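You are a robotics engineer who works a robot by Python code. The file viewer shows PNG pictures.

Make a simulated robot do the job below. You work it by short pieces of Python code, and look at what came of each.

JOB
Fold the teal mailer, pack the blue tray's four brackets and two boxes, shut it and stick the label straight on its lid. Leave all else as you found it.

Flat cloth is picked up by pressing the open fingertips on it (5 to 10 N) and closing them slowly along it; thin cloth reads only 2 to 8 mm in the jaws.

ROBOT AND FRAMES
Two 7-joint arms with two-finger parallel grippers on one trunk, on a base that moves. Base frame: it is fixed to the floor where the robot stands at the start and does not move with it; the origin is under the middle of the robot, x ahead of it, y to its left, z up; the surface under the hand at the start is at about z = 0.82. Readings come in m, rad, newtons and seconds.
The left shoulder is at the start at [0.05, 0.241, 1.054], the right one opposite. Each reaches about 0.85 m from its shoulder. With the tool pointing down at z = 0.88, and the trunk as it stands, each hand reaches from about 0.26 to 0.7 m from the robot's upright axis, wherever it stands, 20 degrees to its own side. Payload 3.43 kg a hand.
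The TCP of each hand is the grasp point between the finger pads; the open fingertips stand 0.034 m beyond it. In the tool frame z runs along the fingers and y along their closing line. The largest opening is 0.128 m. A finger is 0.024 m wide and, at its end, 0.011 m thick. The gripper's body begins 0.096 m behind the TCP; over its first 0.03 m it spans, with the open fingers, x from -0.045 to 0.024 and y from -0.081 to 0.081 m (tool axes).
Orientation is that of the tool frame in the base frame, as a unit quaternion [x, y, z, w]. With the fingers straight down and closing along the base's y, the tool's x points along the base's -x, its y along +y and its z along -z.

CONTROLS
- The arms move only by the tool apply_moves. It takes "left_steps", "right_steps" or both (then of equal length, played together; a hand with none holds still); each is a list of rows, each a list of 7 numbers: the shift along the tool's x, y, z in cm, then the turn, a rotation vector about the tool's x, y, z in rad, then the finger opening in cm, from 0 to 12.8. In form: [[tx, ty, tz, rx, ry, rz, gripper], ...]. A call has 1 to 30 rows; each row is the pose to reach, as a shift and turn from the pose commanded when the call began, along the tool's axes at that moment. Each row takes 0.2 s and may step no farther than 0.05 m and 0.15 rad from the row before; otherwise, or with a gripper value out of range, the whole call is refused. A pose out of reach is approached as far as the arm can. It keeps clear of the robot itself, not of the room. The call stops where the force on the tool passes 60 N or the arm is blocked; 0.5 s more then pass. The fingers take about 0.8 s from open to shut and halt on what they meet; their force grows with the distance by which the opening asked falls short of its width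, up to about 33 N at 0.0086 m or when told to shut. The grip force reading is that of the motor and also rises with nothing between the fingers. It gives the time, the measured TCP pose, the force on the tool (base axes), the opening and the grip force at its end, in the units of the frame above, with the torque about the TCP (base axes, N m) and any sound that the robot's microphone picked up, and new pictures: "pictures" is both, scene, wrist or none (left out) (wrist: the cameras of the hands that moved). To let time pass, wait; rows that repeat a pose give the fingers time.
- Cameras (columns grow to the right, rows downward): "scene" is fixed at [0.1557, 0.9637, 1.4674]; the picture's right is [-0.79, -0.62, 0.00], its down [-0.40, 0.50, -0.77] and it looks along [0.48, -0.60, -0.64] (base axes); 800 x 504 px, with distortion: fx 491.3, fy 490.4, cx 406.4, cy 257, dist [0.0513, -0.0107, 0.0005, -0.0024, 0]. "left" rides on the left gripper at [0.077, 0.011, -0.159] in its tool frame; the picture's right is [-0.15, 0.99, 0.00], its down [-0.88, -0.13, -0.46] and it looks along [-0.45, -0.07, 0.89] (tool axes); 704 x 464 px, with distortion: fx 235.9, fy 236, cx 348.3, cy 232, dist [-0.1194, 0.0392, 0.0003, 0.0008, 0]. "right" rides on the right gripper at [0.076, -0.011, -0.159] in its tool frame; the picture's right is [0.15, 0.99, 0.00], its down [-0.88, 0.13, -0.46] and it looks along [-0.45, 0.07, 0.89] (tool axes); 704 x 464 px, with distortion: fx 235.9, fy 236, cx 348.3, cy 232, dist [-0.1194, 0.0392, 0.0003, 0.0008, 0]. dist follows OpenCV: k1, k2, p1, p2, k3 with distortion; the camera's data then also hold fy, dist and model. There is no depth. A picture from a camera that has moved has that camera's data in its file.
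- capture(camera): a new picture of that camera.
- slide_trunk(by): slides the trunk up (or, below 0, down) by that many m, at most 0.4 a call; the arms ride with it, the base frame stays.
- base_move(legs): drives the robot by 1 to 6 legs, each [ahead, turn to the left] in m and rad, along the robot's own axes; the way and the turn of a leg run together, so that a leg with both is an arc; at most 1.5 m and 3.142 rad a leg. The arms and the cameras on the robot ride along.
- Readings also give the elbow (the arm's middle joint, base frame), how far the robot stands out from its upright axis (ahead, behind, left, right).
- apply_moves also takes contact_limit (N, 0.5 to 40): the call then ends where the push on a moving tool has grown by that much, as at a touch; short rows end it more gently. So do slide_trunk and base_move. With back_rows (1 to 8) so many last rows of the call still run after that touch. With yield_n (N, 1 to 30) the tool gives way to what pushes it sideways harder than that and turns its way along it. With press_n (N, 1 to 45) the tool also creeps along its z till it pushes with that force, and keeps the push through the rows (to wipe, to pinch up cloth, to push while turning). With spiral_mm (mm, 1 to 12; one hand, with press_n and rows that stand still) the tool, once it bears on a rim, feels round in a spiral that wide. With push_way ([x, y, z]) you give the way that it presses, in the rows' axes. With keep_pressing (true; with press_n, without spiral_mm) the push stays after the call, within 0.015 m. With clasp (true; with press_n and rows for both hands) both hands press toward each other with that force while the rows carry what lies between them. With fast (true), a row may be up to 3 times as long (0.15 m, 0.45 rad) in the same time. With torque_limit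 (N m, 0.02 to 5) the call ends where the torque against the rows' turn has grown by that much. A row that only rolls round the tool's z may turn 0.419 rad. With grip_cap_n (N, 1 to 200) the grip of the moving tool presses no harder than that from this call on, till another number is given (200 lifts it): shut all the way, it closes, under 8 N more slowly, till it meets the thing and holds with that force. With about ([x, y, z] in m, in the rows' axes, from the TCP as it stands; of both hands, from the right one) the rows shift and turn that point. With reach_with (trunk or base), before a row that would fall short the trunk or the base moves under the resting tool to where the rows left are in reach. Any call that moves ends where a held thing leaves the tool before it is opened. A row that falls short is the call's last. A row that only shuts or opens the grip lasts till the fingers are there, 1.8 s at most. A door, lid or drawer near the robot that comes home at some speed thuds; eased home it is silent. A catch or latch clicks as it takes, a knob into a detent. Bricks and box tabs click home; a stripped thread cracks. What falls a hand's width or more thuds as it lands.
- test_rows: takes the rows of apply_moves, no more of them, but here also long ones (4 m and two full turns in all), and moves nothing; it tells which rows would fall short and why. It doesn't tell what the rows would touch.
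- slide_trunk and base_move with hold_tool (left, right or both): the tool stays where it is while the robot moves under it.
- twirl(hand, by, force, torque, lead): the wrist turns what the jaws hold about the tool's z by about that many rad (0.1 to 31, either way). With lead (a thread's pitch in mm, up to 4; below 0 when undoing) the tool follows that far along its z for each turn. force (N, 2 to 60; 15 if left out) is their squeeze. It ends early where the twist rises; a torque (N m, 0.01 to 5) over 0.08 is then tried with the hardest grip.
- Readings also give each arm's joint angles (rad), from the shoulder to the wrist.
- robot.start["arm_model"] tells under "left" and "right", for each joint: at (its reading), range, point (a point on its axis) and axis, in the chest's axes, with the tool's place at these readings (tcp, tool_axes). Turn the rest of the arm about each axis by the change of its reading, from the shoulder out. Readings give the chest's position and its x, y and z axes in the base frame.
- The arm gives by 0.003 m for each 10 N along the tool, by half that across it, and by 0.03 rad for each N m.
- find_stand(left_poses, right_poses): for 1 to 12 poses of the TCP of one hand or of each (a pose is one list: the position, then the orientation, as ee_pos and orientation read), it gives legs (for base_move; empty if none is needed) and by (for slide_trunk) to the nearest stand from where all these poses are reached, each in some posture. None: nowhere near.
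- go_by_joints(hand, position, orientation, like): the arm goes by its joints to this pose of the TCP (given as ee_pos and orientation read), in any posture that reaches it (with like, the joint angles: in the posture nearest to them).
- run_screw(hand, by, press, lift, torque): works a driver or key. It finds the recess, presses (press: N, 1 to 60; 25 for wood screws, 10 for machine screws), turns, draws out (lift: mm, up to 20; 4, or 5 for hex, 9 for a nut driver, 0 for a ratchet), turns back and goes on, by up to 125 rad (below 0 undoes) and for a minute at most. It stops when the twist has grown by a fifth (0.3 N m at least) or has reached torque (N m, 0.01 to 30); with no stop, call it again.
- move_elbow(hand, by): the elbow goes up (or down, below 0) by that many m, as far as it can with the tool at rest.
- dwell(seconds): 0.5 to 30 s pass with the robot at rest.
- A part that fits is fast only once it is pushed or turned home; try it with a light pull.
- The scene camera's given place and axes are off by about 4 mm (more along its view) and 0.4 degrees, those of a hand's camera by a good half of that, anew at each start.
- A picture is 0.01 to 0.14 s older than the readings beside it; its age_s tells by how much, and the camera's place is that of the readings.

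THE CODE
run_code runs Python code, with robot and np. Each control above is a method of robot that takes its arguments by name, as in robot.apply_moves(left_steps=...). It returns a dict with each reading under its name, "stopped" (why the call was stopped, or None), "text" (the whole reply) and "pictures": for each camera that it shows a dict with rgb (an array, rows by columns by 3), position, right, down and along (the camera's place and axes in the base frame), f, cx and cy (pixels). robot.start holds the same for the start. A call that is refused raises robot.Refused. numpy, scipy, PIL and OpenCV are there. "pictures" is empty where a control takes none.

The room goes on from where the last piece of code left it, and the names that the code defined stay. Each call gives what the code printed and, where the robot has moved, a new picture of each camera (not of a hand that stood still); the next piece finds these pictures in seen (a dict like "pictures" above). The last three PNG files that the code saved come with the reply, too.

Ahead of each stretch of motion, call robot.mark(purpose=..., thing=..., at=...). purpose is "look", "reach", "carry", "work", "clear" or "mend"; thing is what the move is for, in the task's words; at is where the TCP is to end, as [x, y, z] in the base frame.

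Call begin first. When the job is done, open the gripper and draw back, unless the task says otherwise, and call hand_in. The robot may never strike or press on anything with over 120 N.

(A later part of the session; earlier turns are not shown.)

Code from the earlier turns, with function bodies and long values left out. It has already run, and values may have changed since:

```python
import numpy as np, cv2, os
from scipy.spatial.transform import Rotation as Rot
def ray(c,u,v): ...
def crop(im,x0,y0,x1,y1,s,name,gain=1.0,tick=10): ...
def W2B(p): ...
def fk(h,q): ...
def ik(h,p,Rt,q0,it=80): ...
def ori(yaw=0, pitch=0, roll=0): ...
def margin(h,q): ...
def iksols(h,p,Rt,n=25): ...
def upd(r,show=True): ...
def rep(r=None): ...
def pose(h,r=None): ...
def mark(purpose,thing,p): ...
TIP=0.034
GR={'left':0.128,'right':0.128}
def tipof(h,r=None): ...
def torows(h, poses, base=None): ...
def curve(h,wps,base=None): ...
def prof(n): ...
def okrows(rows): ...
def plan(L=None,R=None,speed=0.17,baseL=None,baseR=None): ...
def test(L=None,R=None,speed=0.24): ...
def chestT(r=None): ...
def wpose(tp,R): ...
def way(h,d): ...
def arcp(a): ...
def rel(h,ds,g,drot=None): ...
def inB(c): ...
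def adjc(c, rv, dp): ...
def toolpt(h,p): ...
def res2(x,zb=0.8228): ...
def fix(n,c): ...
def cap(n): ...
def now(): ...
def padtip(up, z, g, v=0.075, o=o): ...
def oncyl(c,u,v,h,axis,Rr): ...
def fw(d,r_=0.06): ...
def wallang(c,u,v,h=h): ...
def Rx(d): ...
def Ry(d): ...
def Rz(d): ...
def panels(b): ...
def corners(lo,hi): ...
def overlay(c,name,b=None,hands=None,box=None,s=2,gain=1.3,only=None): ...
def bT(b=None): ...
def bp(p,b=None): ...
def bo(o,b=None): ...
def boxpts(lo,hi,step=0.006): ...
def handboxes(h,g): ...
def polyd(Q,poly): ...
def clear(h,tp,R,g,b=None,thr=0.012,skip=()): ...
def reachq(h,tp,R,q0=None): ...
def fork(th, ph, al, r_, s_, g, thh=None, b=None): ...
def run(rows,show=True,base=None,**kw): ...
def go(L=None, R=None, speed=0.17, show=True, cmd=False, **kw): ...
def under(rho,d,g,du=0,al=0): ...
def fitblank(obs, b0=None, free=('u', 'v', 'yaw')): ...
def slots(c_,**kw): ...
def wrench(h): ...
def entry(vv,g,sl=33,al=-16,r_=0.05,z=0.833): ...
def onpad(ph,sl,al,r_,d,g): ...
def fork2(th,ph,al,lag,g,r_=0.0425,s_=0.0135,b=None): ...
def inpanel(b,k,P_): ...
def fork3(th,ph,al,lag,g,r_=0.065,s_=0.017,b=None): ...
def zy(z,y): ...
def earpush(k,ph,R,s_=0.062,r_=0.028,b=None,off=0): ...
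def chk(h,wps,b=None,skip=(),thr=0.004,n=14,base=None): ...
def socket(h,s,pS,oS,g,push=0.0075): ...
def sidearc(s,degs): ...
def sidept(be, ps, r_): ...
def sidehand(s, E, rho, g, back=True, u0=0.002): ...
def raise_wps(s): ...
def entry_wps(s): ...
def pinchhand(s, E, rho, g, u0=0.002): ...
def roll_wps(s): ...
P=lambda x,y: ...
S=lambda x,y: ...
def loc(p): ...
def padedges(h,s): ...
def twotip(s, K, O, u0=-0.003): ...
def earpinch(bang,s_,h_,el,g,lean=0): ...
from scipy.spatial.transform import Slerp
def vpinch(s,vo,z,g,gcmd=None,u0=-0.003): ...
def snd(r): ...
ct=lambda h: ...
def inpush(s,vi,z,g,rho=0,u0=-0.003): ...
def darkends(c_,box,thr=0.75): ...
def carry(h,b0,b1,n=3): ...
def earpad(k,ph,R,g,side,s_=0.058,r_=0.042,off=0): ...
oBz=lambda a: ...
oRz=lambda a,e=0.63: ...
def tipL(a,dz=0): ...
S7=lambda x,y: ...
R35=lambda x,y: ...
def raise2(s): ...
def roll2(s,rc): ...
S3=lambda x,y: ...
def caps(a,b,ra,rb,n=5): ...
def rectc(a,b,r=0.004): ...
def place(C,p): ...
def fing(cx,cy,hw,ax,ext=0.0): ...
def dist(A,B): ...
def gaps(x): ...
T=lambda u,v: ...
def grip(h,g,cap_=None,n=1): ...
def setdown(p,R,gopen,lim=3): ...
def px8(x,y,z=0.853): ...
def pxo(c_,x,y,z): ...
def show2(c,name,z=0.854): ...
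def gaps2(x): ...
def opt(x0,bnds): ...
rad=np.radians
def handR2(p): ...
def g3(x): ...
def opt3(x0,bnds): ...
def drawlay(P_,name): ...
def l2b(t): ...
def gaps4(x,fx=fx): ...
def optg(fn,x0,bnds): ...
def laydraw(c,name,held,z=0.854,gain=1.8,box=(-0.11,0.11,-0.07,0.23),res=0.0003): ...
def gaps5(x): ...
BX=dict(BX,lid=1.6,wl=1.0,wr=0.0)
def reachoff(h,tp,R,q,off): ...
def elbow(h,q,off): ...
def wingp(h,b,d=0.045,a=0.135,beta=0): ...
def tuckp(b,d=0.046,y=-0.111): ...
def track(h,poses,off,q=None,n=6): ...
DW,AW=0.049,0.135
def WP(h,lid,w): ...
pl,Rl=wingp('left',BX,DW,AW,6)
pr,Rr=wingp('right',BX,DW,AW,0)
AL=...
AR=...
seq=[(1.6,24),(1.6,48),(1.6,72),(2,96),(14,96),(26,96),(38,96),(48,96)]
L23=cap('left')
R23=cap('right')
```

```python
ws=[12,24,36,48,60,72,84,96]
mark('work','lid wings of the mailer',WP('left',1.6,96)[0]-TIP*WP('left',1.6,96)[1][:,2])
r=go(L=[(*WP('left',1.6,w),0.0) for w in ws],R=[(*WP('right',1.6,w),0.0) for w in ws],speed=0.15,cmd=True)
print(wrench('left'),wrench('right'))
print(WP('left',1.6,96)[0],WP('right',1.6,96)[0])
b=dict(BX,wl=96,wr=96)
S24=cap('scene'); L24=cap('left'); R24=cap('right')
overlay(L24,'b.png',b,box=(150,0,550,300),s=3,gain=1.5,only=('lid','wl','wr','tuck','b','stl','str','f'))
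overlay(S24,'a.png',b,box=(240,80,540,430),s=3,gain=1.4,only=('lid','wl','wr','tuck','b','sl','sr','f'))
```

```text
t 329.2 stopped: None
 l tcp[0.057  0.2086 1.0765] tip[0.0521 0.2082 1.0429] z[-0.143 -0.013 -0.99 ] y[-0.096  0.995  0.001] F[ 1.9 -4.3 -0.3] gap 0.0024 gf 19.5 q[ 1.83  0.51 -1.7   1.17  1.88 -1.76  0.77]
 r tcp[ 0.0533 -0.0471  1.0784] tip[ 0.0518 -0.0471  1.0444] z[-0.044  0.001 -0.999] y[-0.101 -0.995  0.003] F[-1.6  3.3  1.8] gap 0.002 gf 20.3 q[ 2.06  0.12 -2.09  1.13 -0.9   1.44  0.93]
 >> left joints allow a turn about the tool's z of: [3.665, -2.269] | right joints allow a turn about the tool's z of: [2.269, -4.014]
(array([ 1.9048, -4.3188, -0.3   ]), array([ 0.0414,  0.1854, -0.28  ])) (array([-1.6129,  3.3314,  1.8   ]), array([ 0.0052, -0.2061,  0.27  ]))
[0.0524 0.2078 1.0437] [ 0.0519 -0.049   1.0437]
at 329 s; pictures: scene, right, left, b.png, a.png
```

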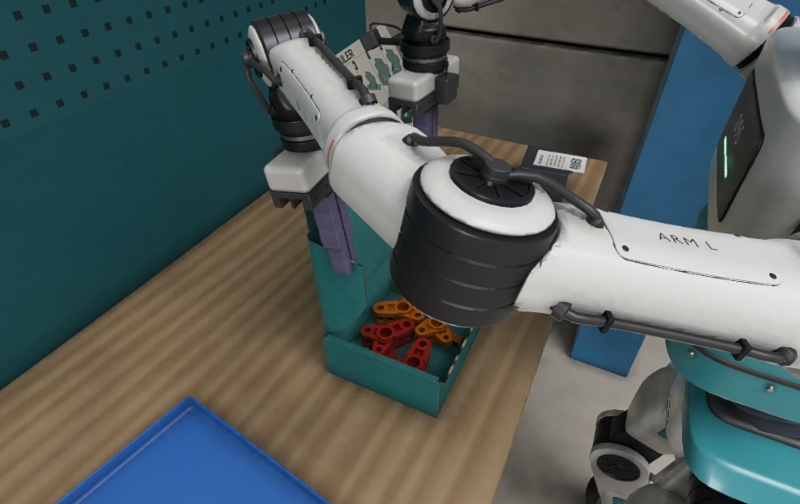

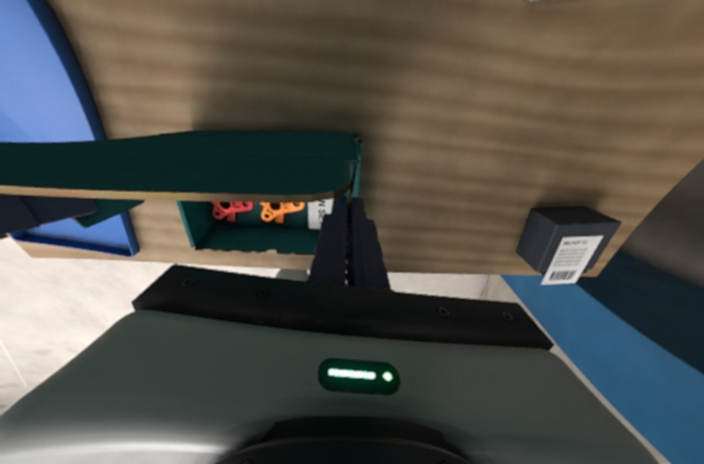

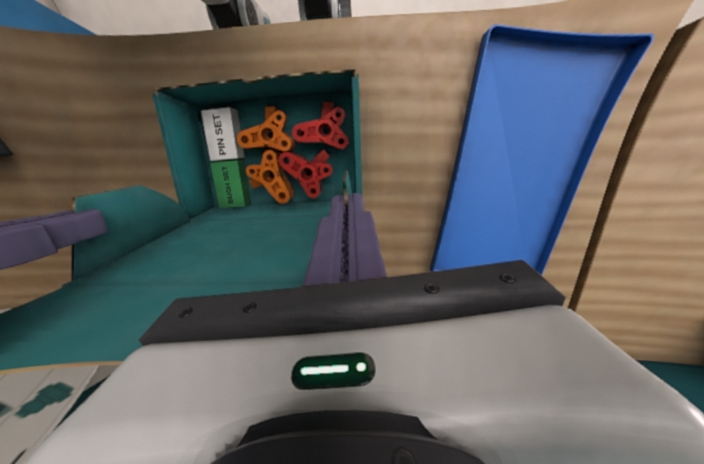

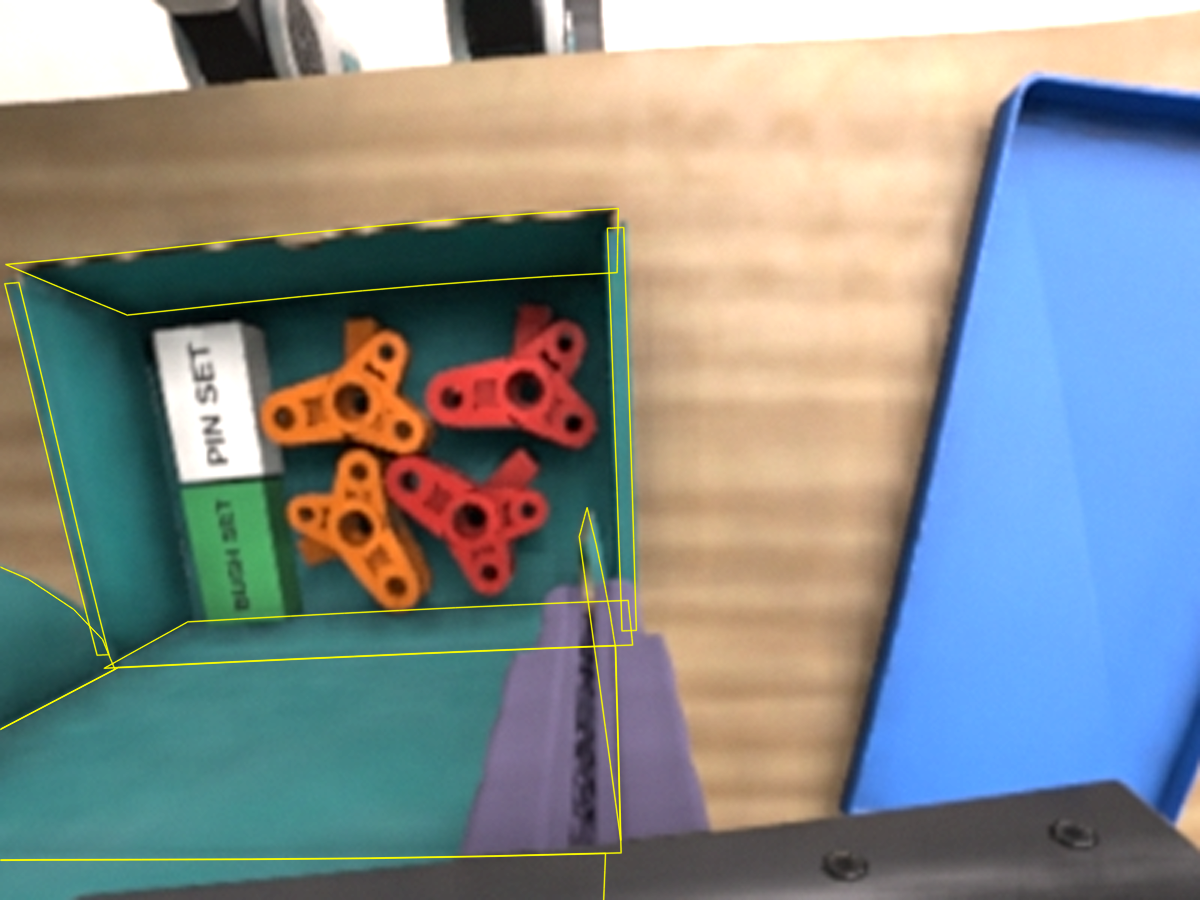

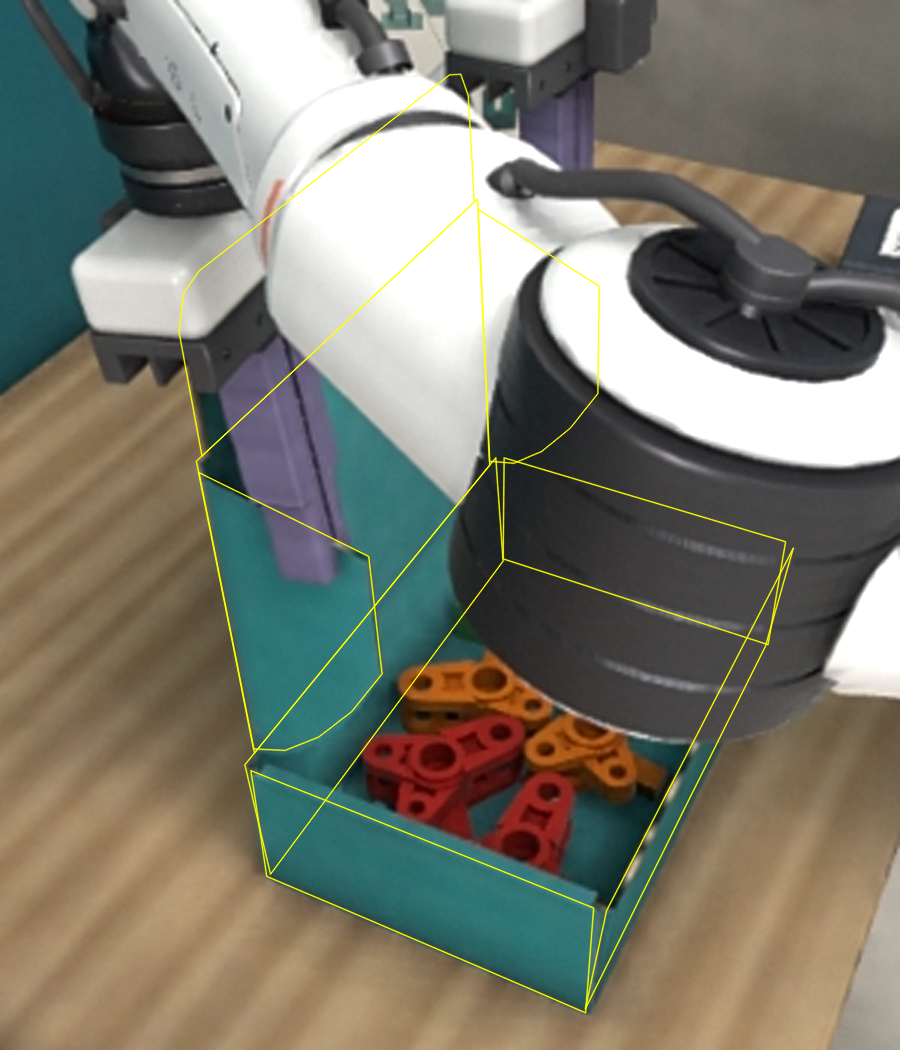

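```python
ls=[9,17,25,33,41,48]
mark('work','lid of the mailer',WP('left',48,96)[0]-TIP*WP('left',48,96)[1][:,2])
test(L=[(*WP('left',l,96),0.0) for l in ls+[52,56]],R=[(*WP('right',l,96),0.0) for l in ls+[52,56]])
r=go(L=[(*WP('left',l,96),0.0) for l in ls],R=[(*WP('right',l,96),0.0) for l in ls],speed=0.09,cmd=True)
print(wrench('left'),wrench('right'))
print(WP('left',48,96)[0],WP('right',48,96)[0])
b=dict(BX,wl=96,wr=96,lid=48)
S25=cap('scene'); L25=cap('left'); R25=cap('right')
overlay(L25,'b.png',b,box=(100,0,550,300),s=3,gain=1.7,only=('lid','wl','wr','tuck','b','stl','str','f'))
overlay(S25,'a.png',b,box=(240,130,540,430),s=3,gain=1.4,only=('lid','wl','wr','tuck','b','sl','sr','f'))
```

```text
left hand would fall short: row 8, 9 (row 8: joint 4 at its end (1 is at the shoulder); short by 0.011 m and 0.07 rad; the last pose is in reach with the trunk moved by -0.2 m; with reach_with the robot looks for a place from which the rows are in reach)
t 332.4 stopped: None
 l tcp[-0.0557  0.2076  0.9978] tip[-0.0345  0.2071  0.9712] z[ 0.623 -0.014 -0.782] y[-0.064  0.996 -0.07 ] F[-0.6 -4.1  1.5] gap 0.0024 gf 19.7 q[ 1.73  1.04 -1.87  2.5   0.81 -1.35  1.67]
 r tcp[-0.0571 -0.0479  0.9963] tip[-0.0333 -0.0479  0.9719] z[ 0.698 -0.001 -0.716] y[-0.074 -0.995 -0.071] F[1.3 2.3 1.6] gap 0.002 gf 20.2 q[ 2.24  0.06 -2.26  2.31 -2.15  1.16  2.52]
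 >> left joints allow a turn about the tool's z of: [5.061, -1.396] | right joints allow a turn about the tool's z of: [1.396, -1.571]
(array([-0.6005, -4.0669,  1.5   ]), array([ 0.2654, -0.3257, -0.07  ])) (array([1.3255, 2.2656, 1.6   ]), array([-0.1053, -0.0585,  0.2   ]))
[-0.0334  0.2079  0.9699] [-0.0338 -0.0488  0.9699]
at 332 s; pictures: scene, right, left, b.png, a.png
```

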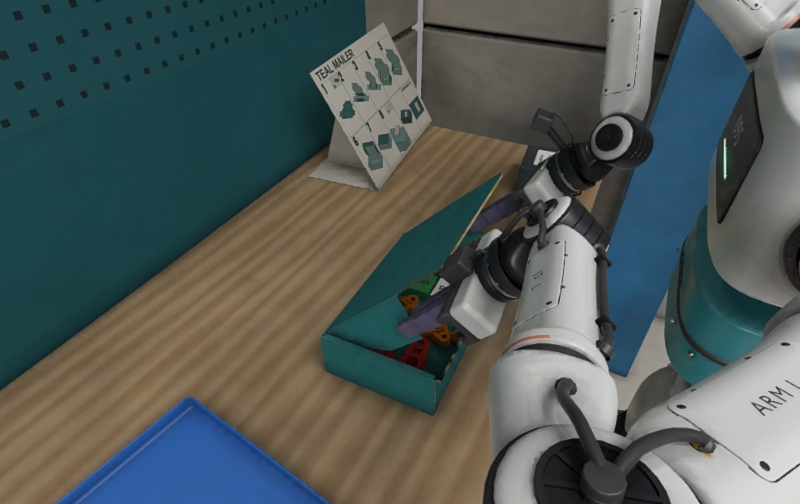

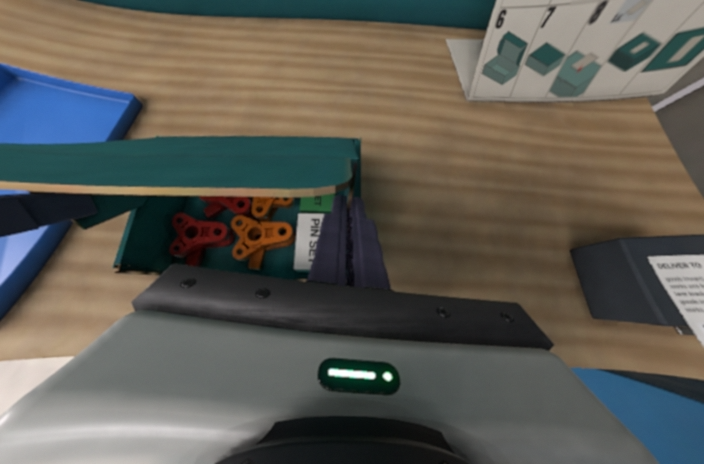

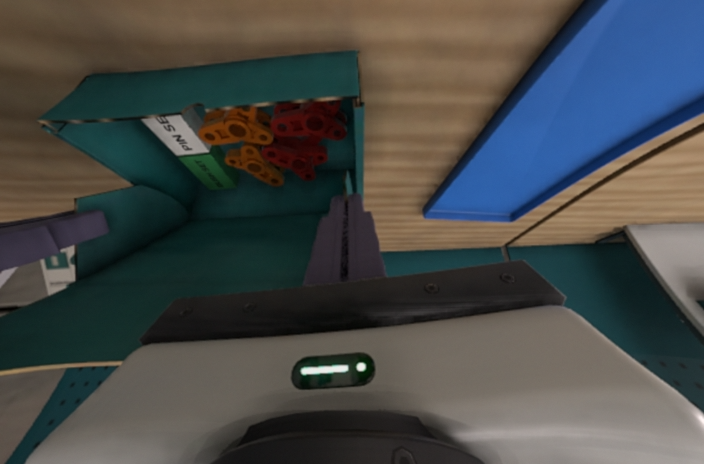

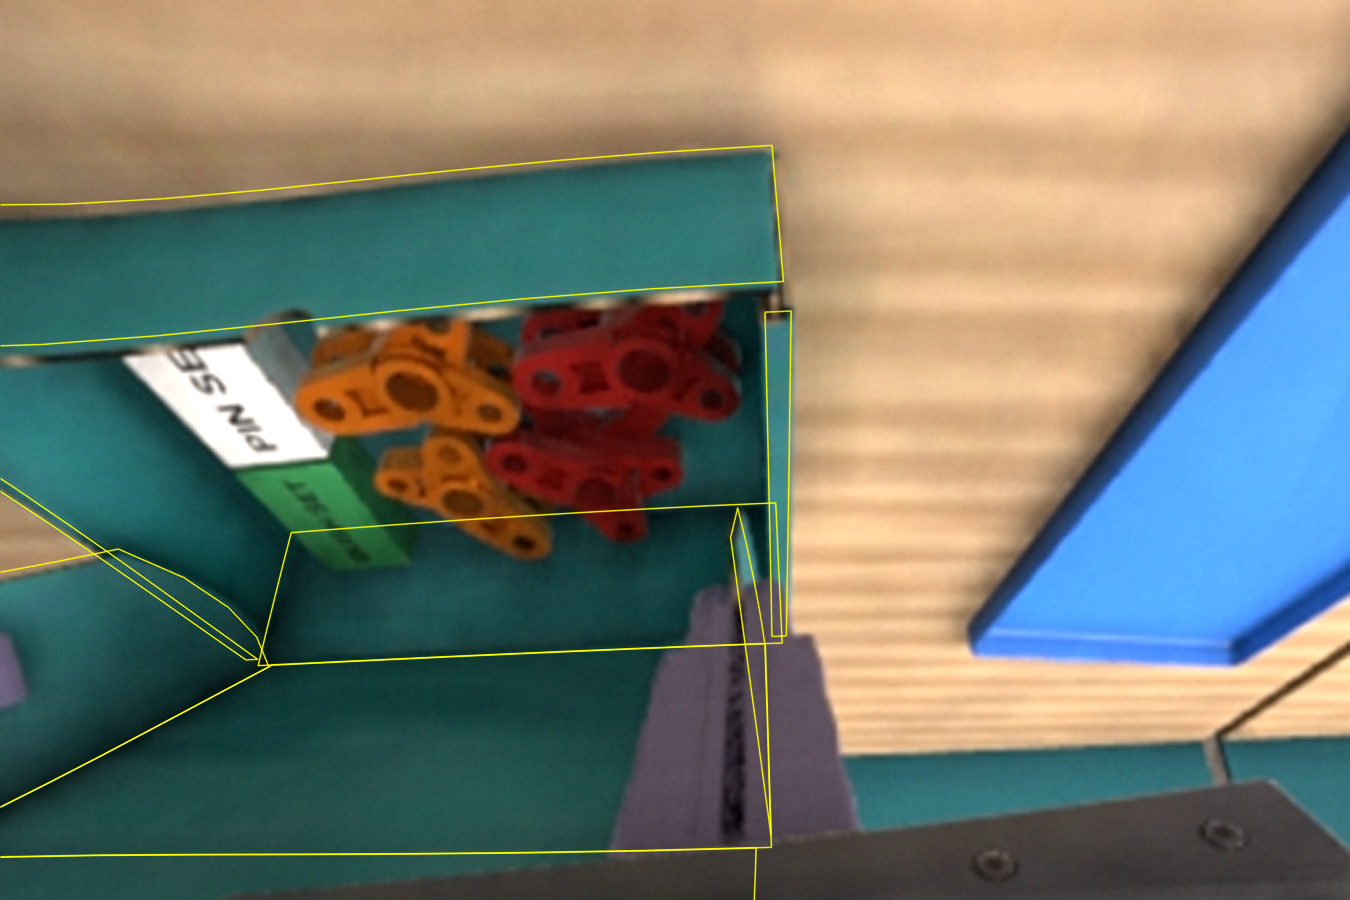

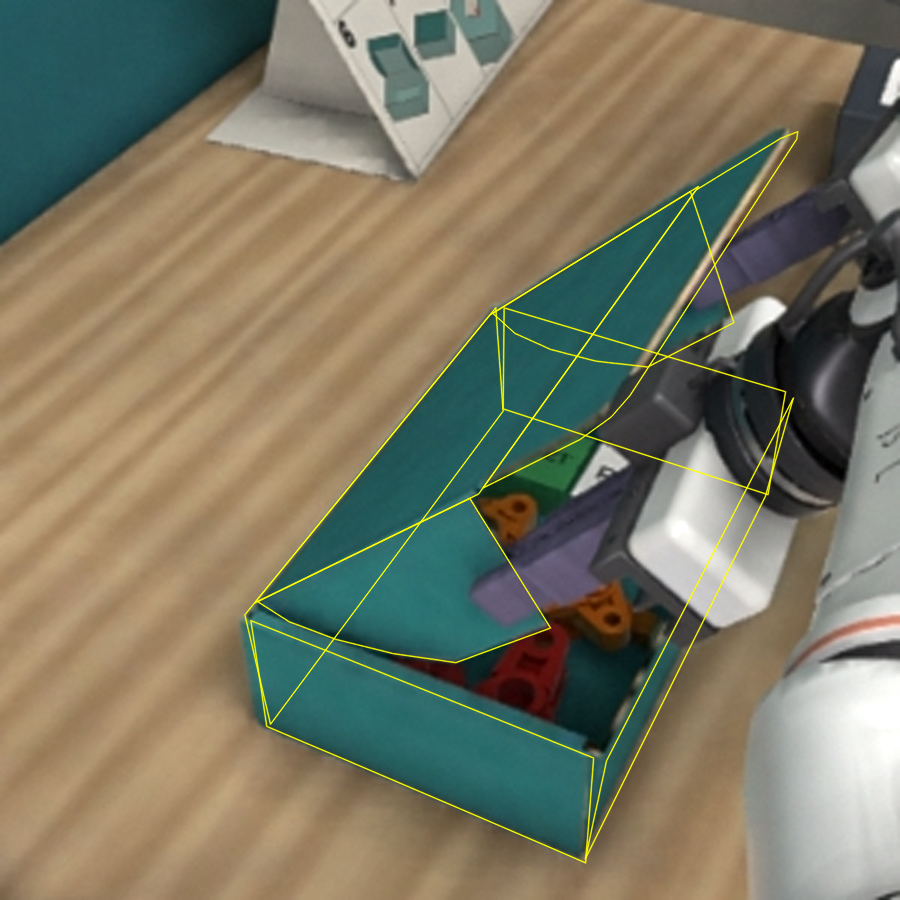

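```python
b=dict(BX,u=0.003,b=88.7,lid=45.2,wl=96,wr=96,tuck=-2)
overlay(L25,'b.png',b,box=(20,30,400,240),s=3.6,gain=1.9,only=('lid','wl','wr','tuck','b','stl','str','f'))
overlay(S25,'a.png',b,box=(300,160,520,430),s=4,gain=1.5,only=('lid','wl','wr','tuck','b','sl','sr','f'))
overlay(R25,'c.png',b,box=(60,110,420,300),s=3.6,gain=1.5,only=('lid','wl','wr','tuck','b','stl','str','f'))
print(wingp('left',b,DW,AW,6)[0],wingp('right',b,DW,AW,0)[0])
```

```text
[-0.0332  0.2079  0.9704] [-0.0337 -0.0488  0.9704]
at 332 s; pictures: b.png, a.png, c.png
```

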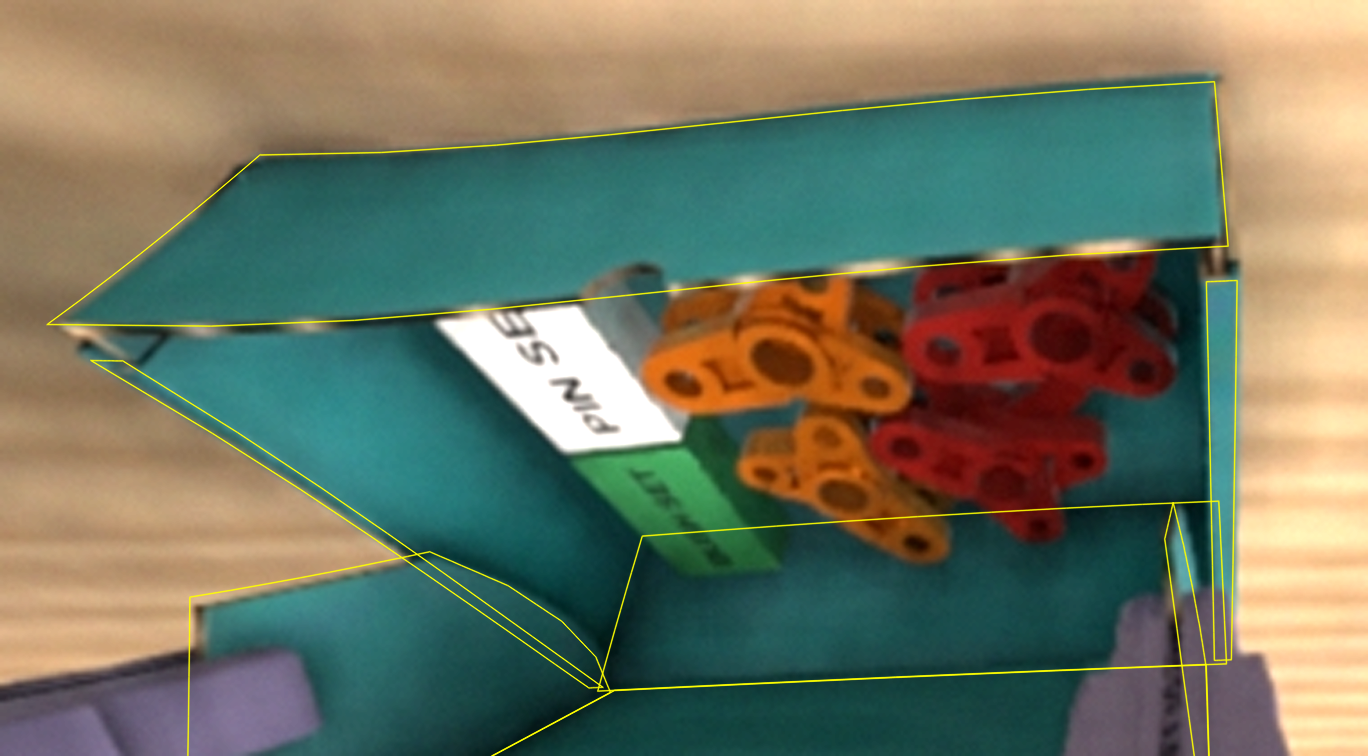

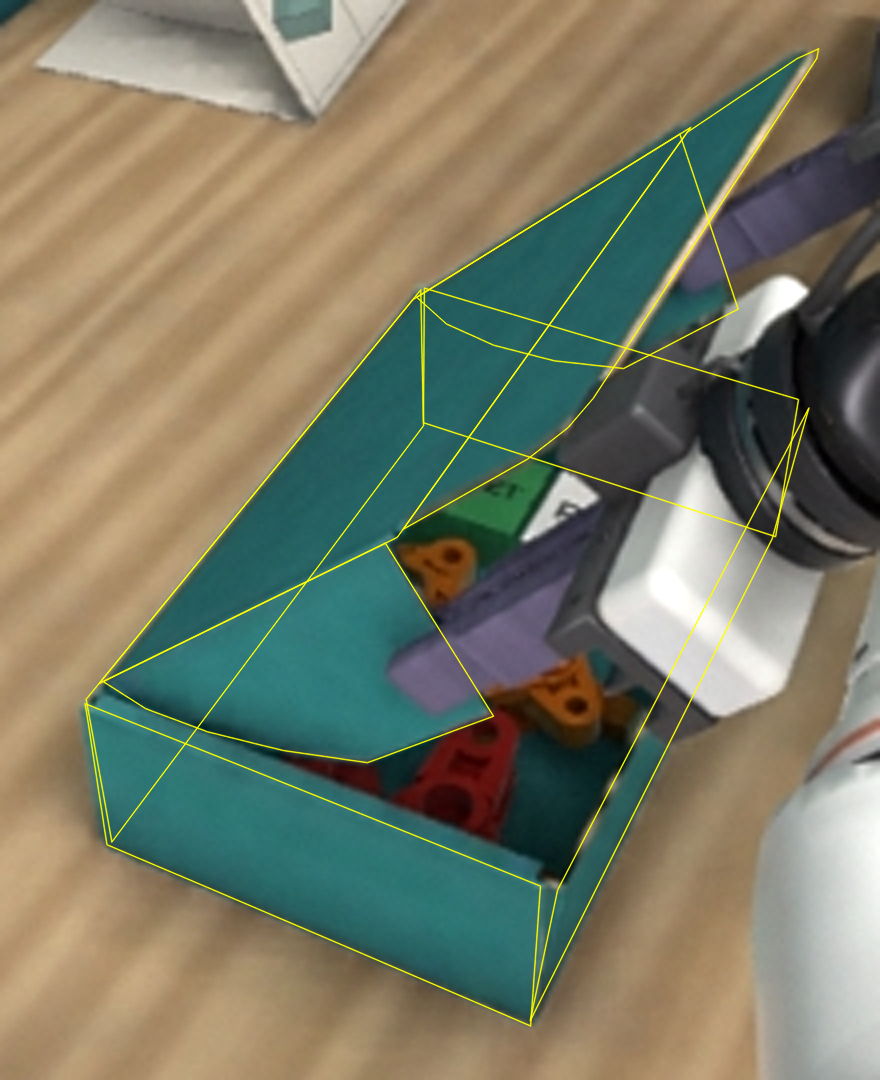

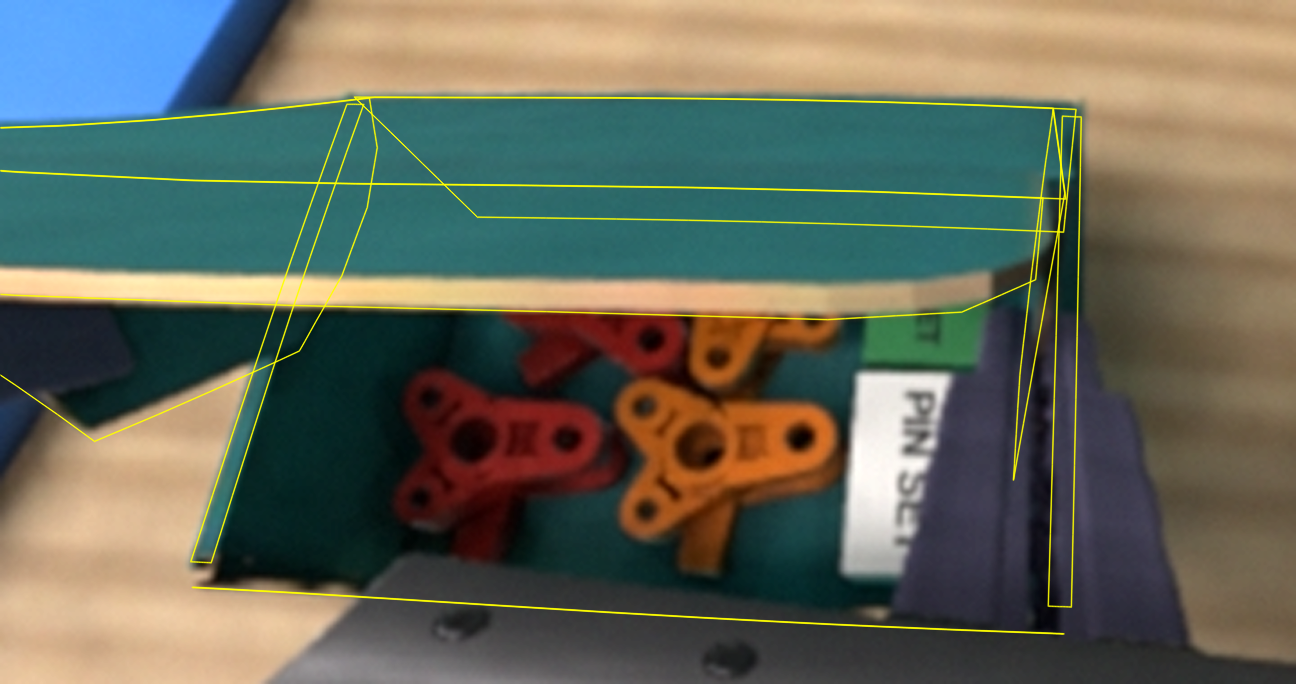

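```python
BX=dict(BX,u=0.003,b=88.7,lid=45.0,wl=96,wr=96,tuck=-2,f=86.5)
DT,YT=0.047,-0.1115
pt,Rt=tuckp(BX,DT,YT); print(pt,Rt.round(2))
p0,R0=ct('right'); sl=Slerp([0,1],Rot.from_matrix([R0,Rt]))
z0=R0[:,2]
AT=[(p0-0.038*z0,R0,0.022),(p0-0.06*z0+[0,-0.04,0.008],sl(0.3).as_matrix(),0.026),(pt+[-0.008,-0.058,-0.012],sl(0.72).as_matrix(),0.03),(pt+[0,-0.04,0],Rt,0.03),(pt,Rt,0.024)]
g0=GR['right']; GR['right']=0.022
chk('right',AT,dict(BX,wr=91),thr=0.008,n=40)
test(R=AT)
GR['right']=g0
```

```text
[-0.0593 -0.0319  1.0732] [[ 0.67 -0.75  0.  ]
 [-0.    0.    1.  ]
 [-0.75 -0.67  0.  ]]
0.02 [-0.049 -0.048  0.986] ik 0.0 [('tip+1', 'wr', 5)]
0.2 [-0.073 -0.072  1.013] ik 0.0036 []
0.22 [-0.074 -0.077  1.014] ik 0.0048 []
0.25 [-0.075 -0.082  1.016] ik 0.0041 []
0.28 [-0.075 -0.086  1.017] ik 0.0015 []
every row is in reach
at 332 s; pictures: scene
```

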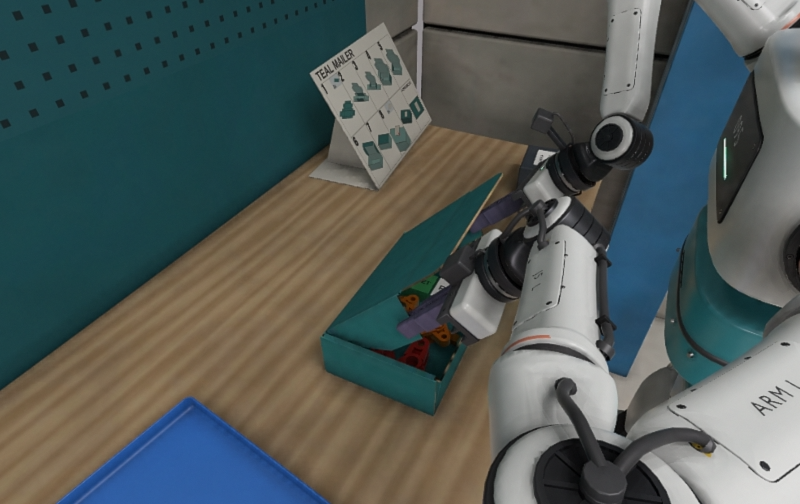

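```python
AT=[(p0-0.036*z0,sl(0.03).as_matrix(),0.022),(p0-0.048*z0+[0,-0.038,0.012],sl(0.3).as_matrix(),0.026),(pt+[-0.004,-0.058,-0.014],sl(0.72).as_matrix(),0.03),(pt+[0,-0.035,0],Rt,0.03)]
GR['right']=0.022; chk('right',AT,dict(BX,wr=91),thr=0.007,n=40); GR['right']=g0
mark('clear','lid wing of the mailer',p0-0.07*z0)
grip('right',0.022)
print(wrench('left'))
mark('reach','tuck flap of the mailer',pt-TIP*Rt[:,2])
r=go(R=AT,speed=0.2,cmd=True)
print(wrench('left'),wrench('right'))
S26=cap('scene'); L26=cap('left'); R26=cap('right')
b=dict(BX,wr=91)
overlay(L26,'b.png',b,box=(20,30,400,300),s=3.3,gain=1.9,only=('lid','wl','wr','tuck','stl','str','f'))
overlay(R26,'c.png',b,box=(150,0,600,300),s=3,gain=1.4,only=('lid','wl','wr','tuck','b','stl','str','f'))
```

```text
0.02 [-0.048 -0.048  0.985] ik 0.0 [('tip+1', 'wr', 4)]
t 333.2 stopped: None
 l tcp[-0.0555  0.2075  0.9982] tip[-0.0344  0.207   0.9715] z[ 0.62  -0.013 -0.784] y[-0.066  0.995 -0.07 ] F[-0.5 -2.4  3.2] gap 0.0024 gf 20.2 q[ 1.73  1.04 -1.87  2.49  0.81 -1.35  1.67]
 r tcp[-0.0576 -0.0495  0.9939] tip[-0.0339 -0.0496  0.9695] z[ 0.697 -0.001 -0.717] y[-0.074 -0.995 -0.071] F[-0.5  0.  -0.2] gap 0.022 gf 0.0 q[ 2.24  0.06 -2.26  2.31 -2.16  1.16  2.52]
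 >> right joints allow a turn about the tool's z of: [1.396, -1.571]
(array([-0.5447, -2.4399,  3.2   ]), array([ 0.2569, -0.1803, -0.09  ]))
t 337.6 stopped: None
 l tcp[-0.0556  0.2078  0.9981] tip[-0.0345  0.2074  0.9714] z[ 0.62  -0.012 -0.784] y[-0.067  0.995 -0.068] F[-1.1 -1.9  3.6] gap 0.0024 gf 20.0 q[ 1.73  1.04 -1.87  2.49  0.81 -1.35  1.66]
 r tcp[-0.0597 -0.1032  1.0746] tip[-0.0595 -0.0692  1.0747] z[0.005 1.    0.002] y[-0.746  0.004 -0.666] F[ 0.3 -0.2  0.6] gap 0.0302 gf 0.0 q[ 1.4   1.13 -1.79  1.82  0.12  0.89  0.39]
 >> right joints allow a turn about the tool's z of: [2.967, -4.363]
(array([-1.1407, -1.897 ,  3.6   ]), array([ 0.1972, -0.2182, -0.05  ])) (array([ 0.271, -0.163,  0.6  ]), array([-0.0022, -0.0098,  0.    ]))
at 338 s; pictures: scene, right, b.png, c.png
```

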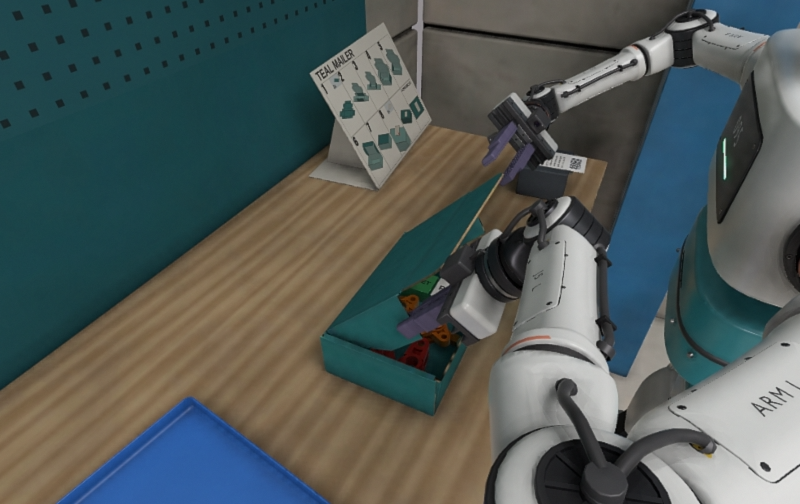

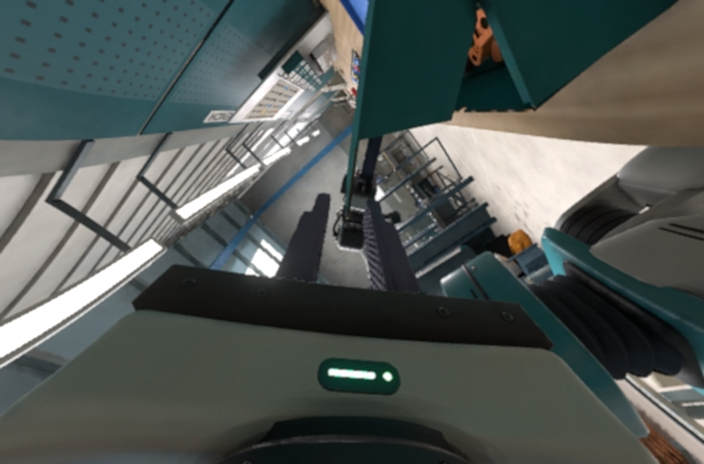

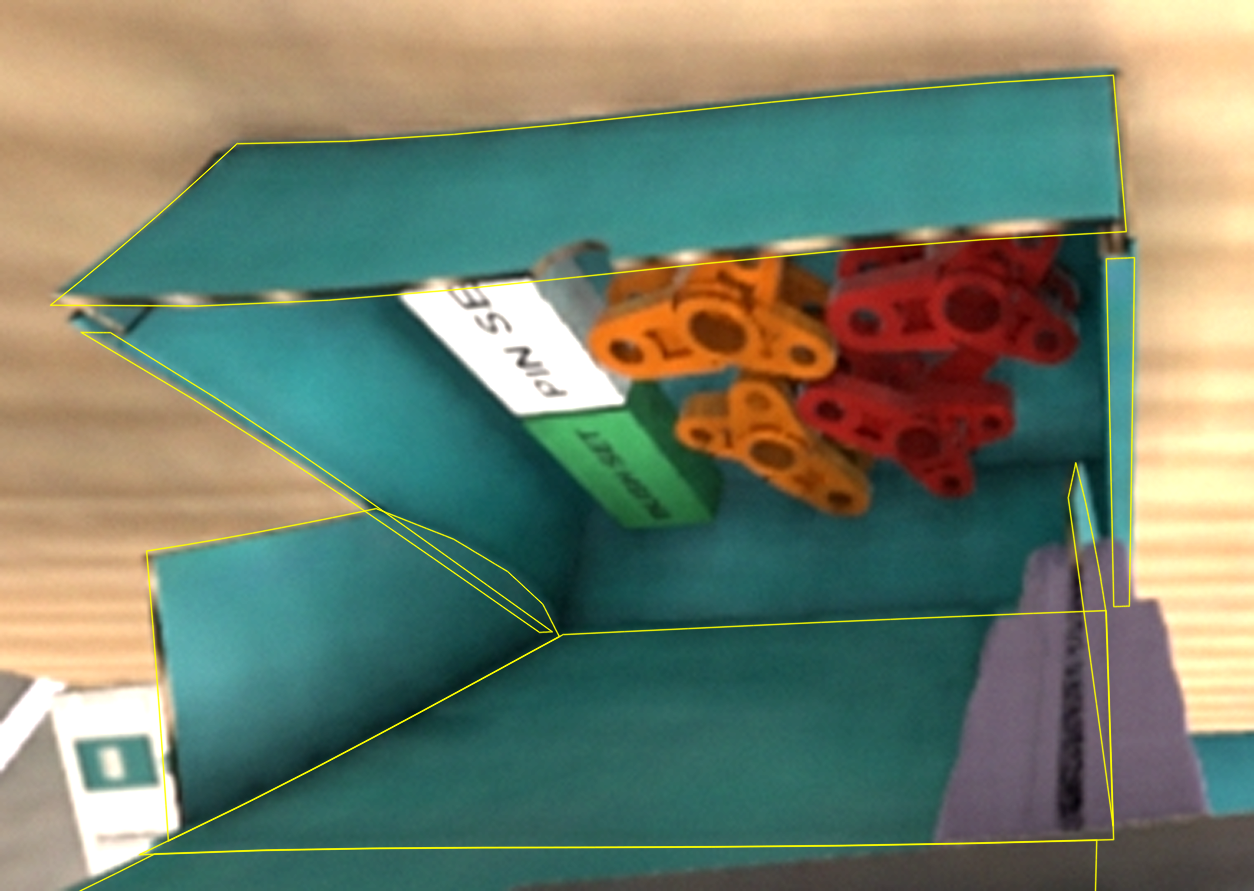

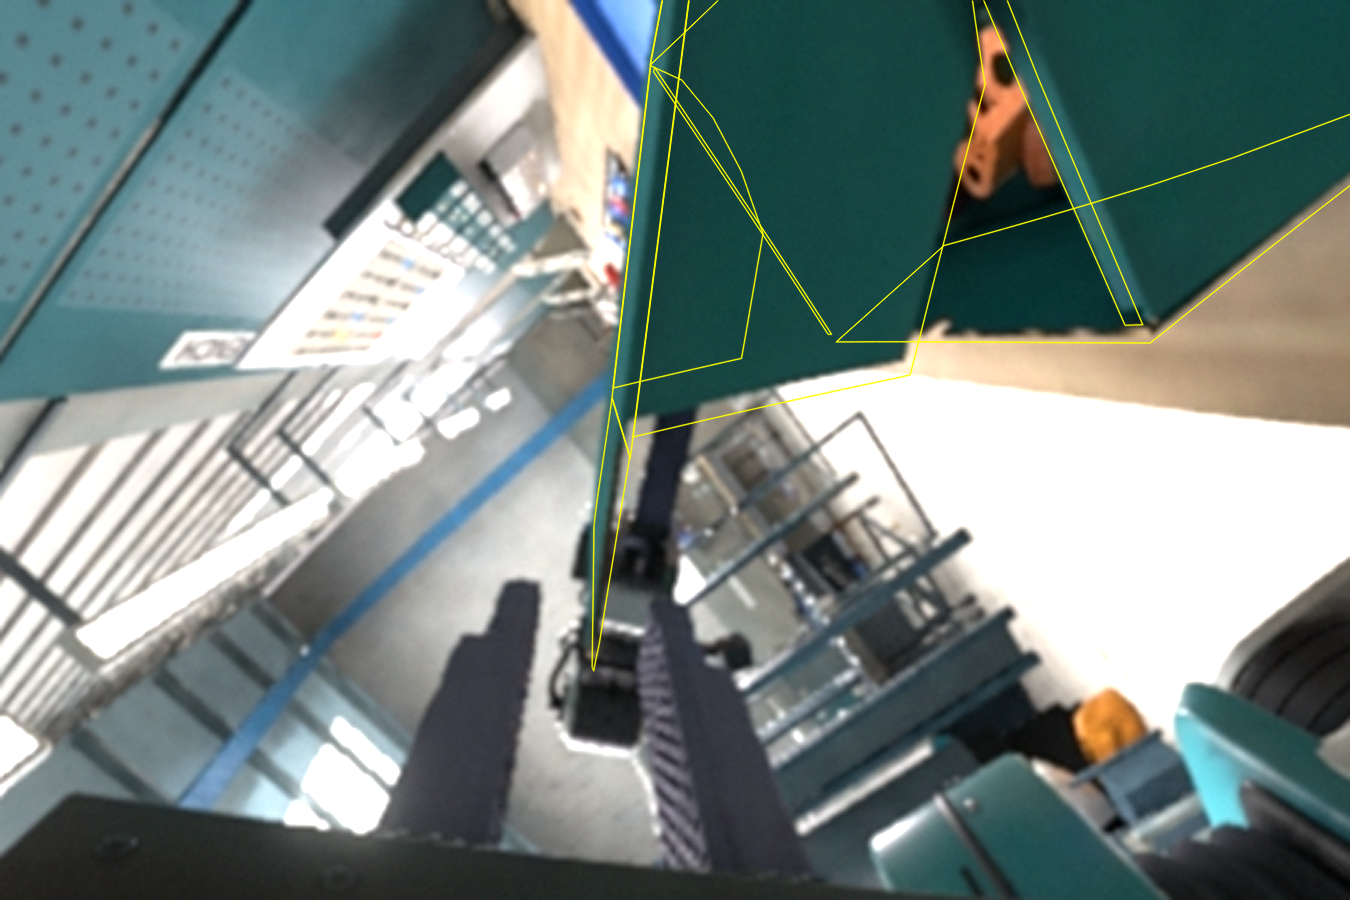

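```python
crop(R26['rgb'],325,110,400,240,8,'a.png',2.0)
Rl_,tl_,_=panels(dict(BX,wr=91))['lid']
def lidco(c,px,y):
    d=ray(c,*px); s=((tl_+y*Rl_[:,1]-c['position'])@Rl_[:,1])/(d@Rl_[:,1]); q=Rl_.T@(c['position']+s*d-tl_); return q.round(4)
for nm,px,y in (('wing corner',(452,120),-0.135),('wing root',(361,139),-0.135),('flap end',(347,220),-0.11),('wall corner',(535.5,109),-0.138)):
    print(nm,lidco(R26,px,y))
crop(R26['rgb'],430,60,560,135,8,'b.png',2.0)
```

```text
wing corner [ 0.1438 -0.135   0.0726]
wing root [ 0.1687 -0.135  -0.0003]
flap end [ 0.2551 -0.11   -0.0027]
wall corner [ 0.1251 -0.138   0.1393]
at 338 s; pictures: a.png, b.png
```

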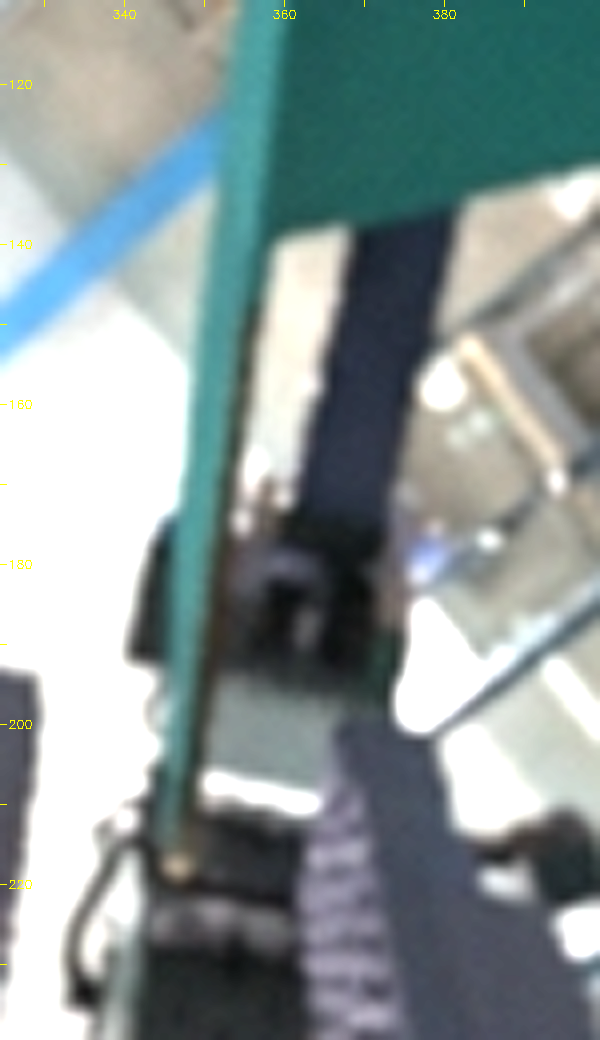

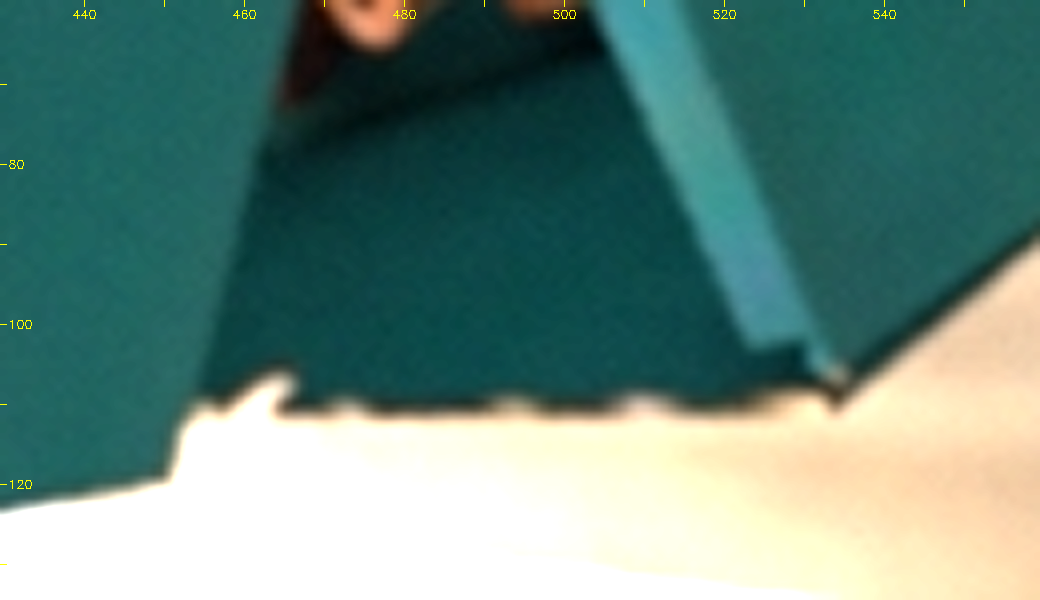

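```python
def TP(lid,t_,d=0.048):
    b=dict(BX,lid=lid,tuck=t_); p,R=tuckp(b,d,YT); return p-0.002*panels(b)['lid'][0][:,0],R
pt,Rt=TP(45,-2)
r=go(R=[(pt+[0.0005,0.002,-0.001],Rt,0.022)],speed=0.08,cmd=True)
print(wrench('right'))
r=grip('right',0.0,26)
print(wrench('left'),wrench('right'),pt)
p0,R0=ct('left'); z0=R0[:,2]; x0=R0[:,0]
def rollx(a): return Rot.from_rotvec(rad(a)*x0).as_matrix()@R0
print(rollx(20)[:,2],rollx(-20)[:,2])
```

```text
t 338.6 stopped: None
 l tcp[-0.0556  0.2078  0.9982] tip[-0.0345  0.2074  0.9715] z[ 0.62  -0.012 -0.784] y[-0.067  0.995 -0.068] F[-0.2 -1.8  2.9] gap 0.0024 gf 19.7 q[ 1.73  1.04 -1.86  2.49  0.81 -1.35  1.66]
 r tcp[-0.0585 -0.0651  1.072 ] tip[-0.0586 -0.0311  1.072 ] z[-0.001  1.    -0.001] y[-0.745 -0.001 -0.667] F[ 0.  -0.7 -0.1] gap 0.0221 gf 0.1 q[ 1.37  1.05 -1.77  1.85  0.14  0.79  0.37]
 >> right joints allow a turn about the tool's z of: [3.142, -4.363]
(array([ 0.0427, -0.7268, -0.1   ]), array([ 0.039 , -0.0087,  0.02  ]))
t 339.6 stopped: None
 l tcp[-0.0552  0.2073  0.9982] tip[-0.0342  0.2069  0.9715] z[ 0.618 -0.012 -0.786] y[-0.067  0.995 -0.067] F[-0.5 -1.7  4.2] gap 0.0024 gf 20.2 q[ 1.73  1.04 -1.86  2.49  0.82 -1.35  1.66]
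 r tcp[-0.0589 -0.0655  1.0721] tip[-0.059  -0.0315  1.0721] z[-0.003  1.    -0.001] y[-0.746 -0.003 -0.665] F[-1.2 -0.7  1. ] gap 0.0019 gf 32.9 q[ 1.37  1.05 -1.77  1.85  0.14  0.79  0.38]
 >> right joints allow a turn about the tool's z of: [3.142, -4.363]
(array([-0.4898, -1.735 ,  4.2   ]), array([ 0.2114, -0.1087, -0.06  ])) (array([-1.1721, -0.6605,  1.    ]), array([-0.0423,  0.0402,  0.03  ])) [-0.0586 -0.0319  1.0725]
[ 0.604  -0.3515 -0.7153] [ 0.5538  0.3289 -0.7649]
at 340 s; pictures: scene, right
```

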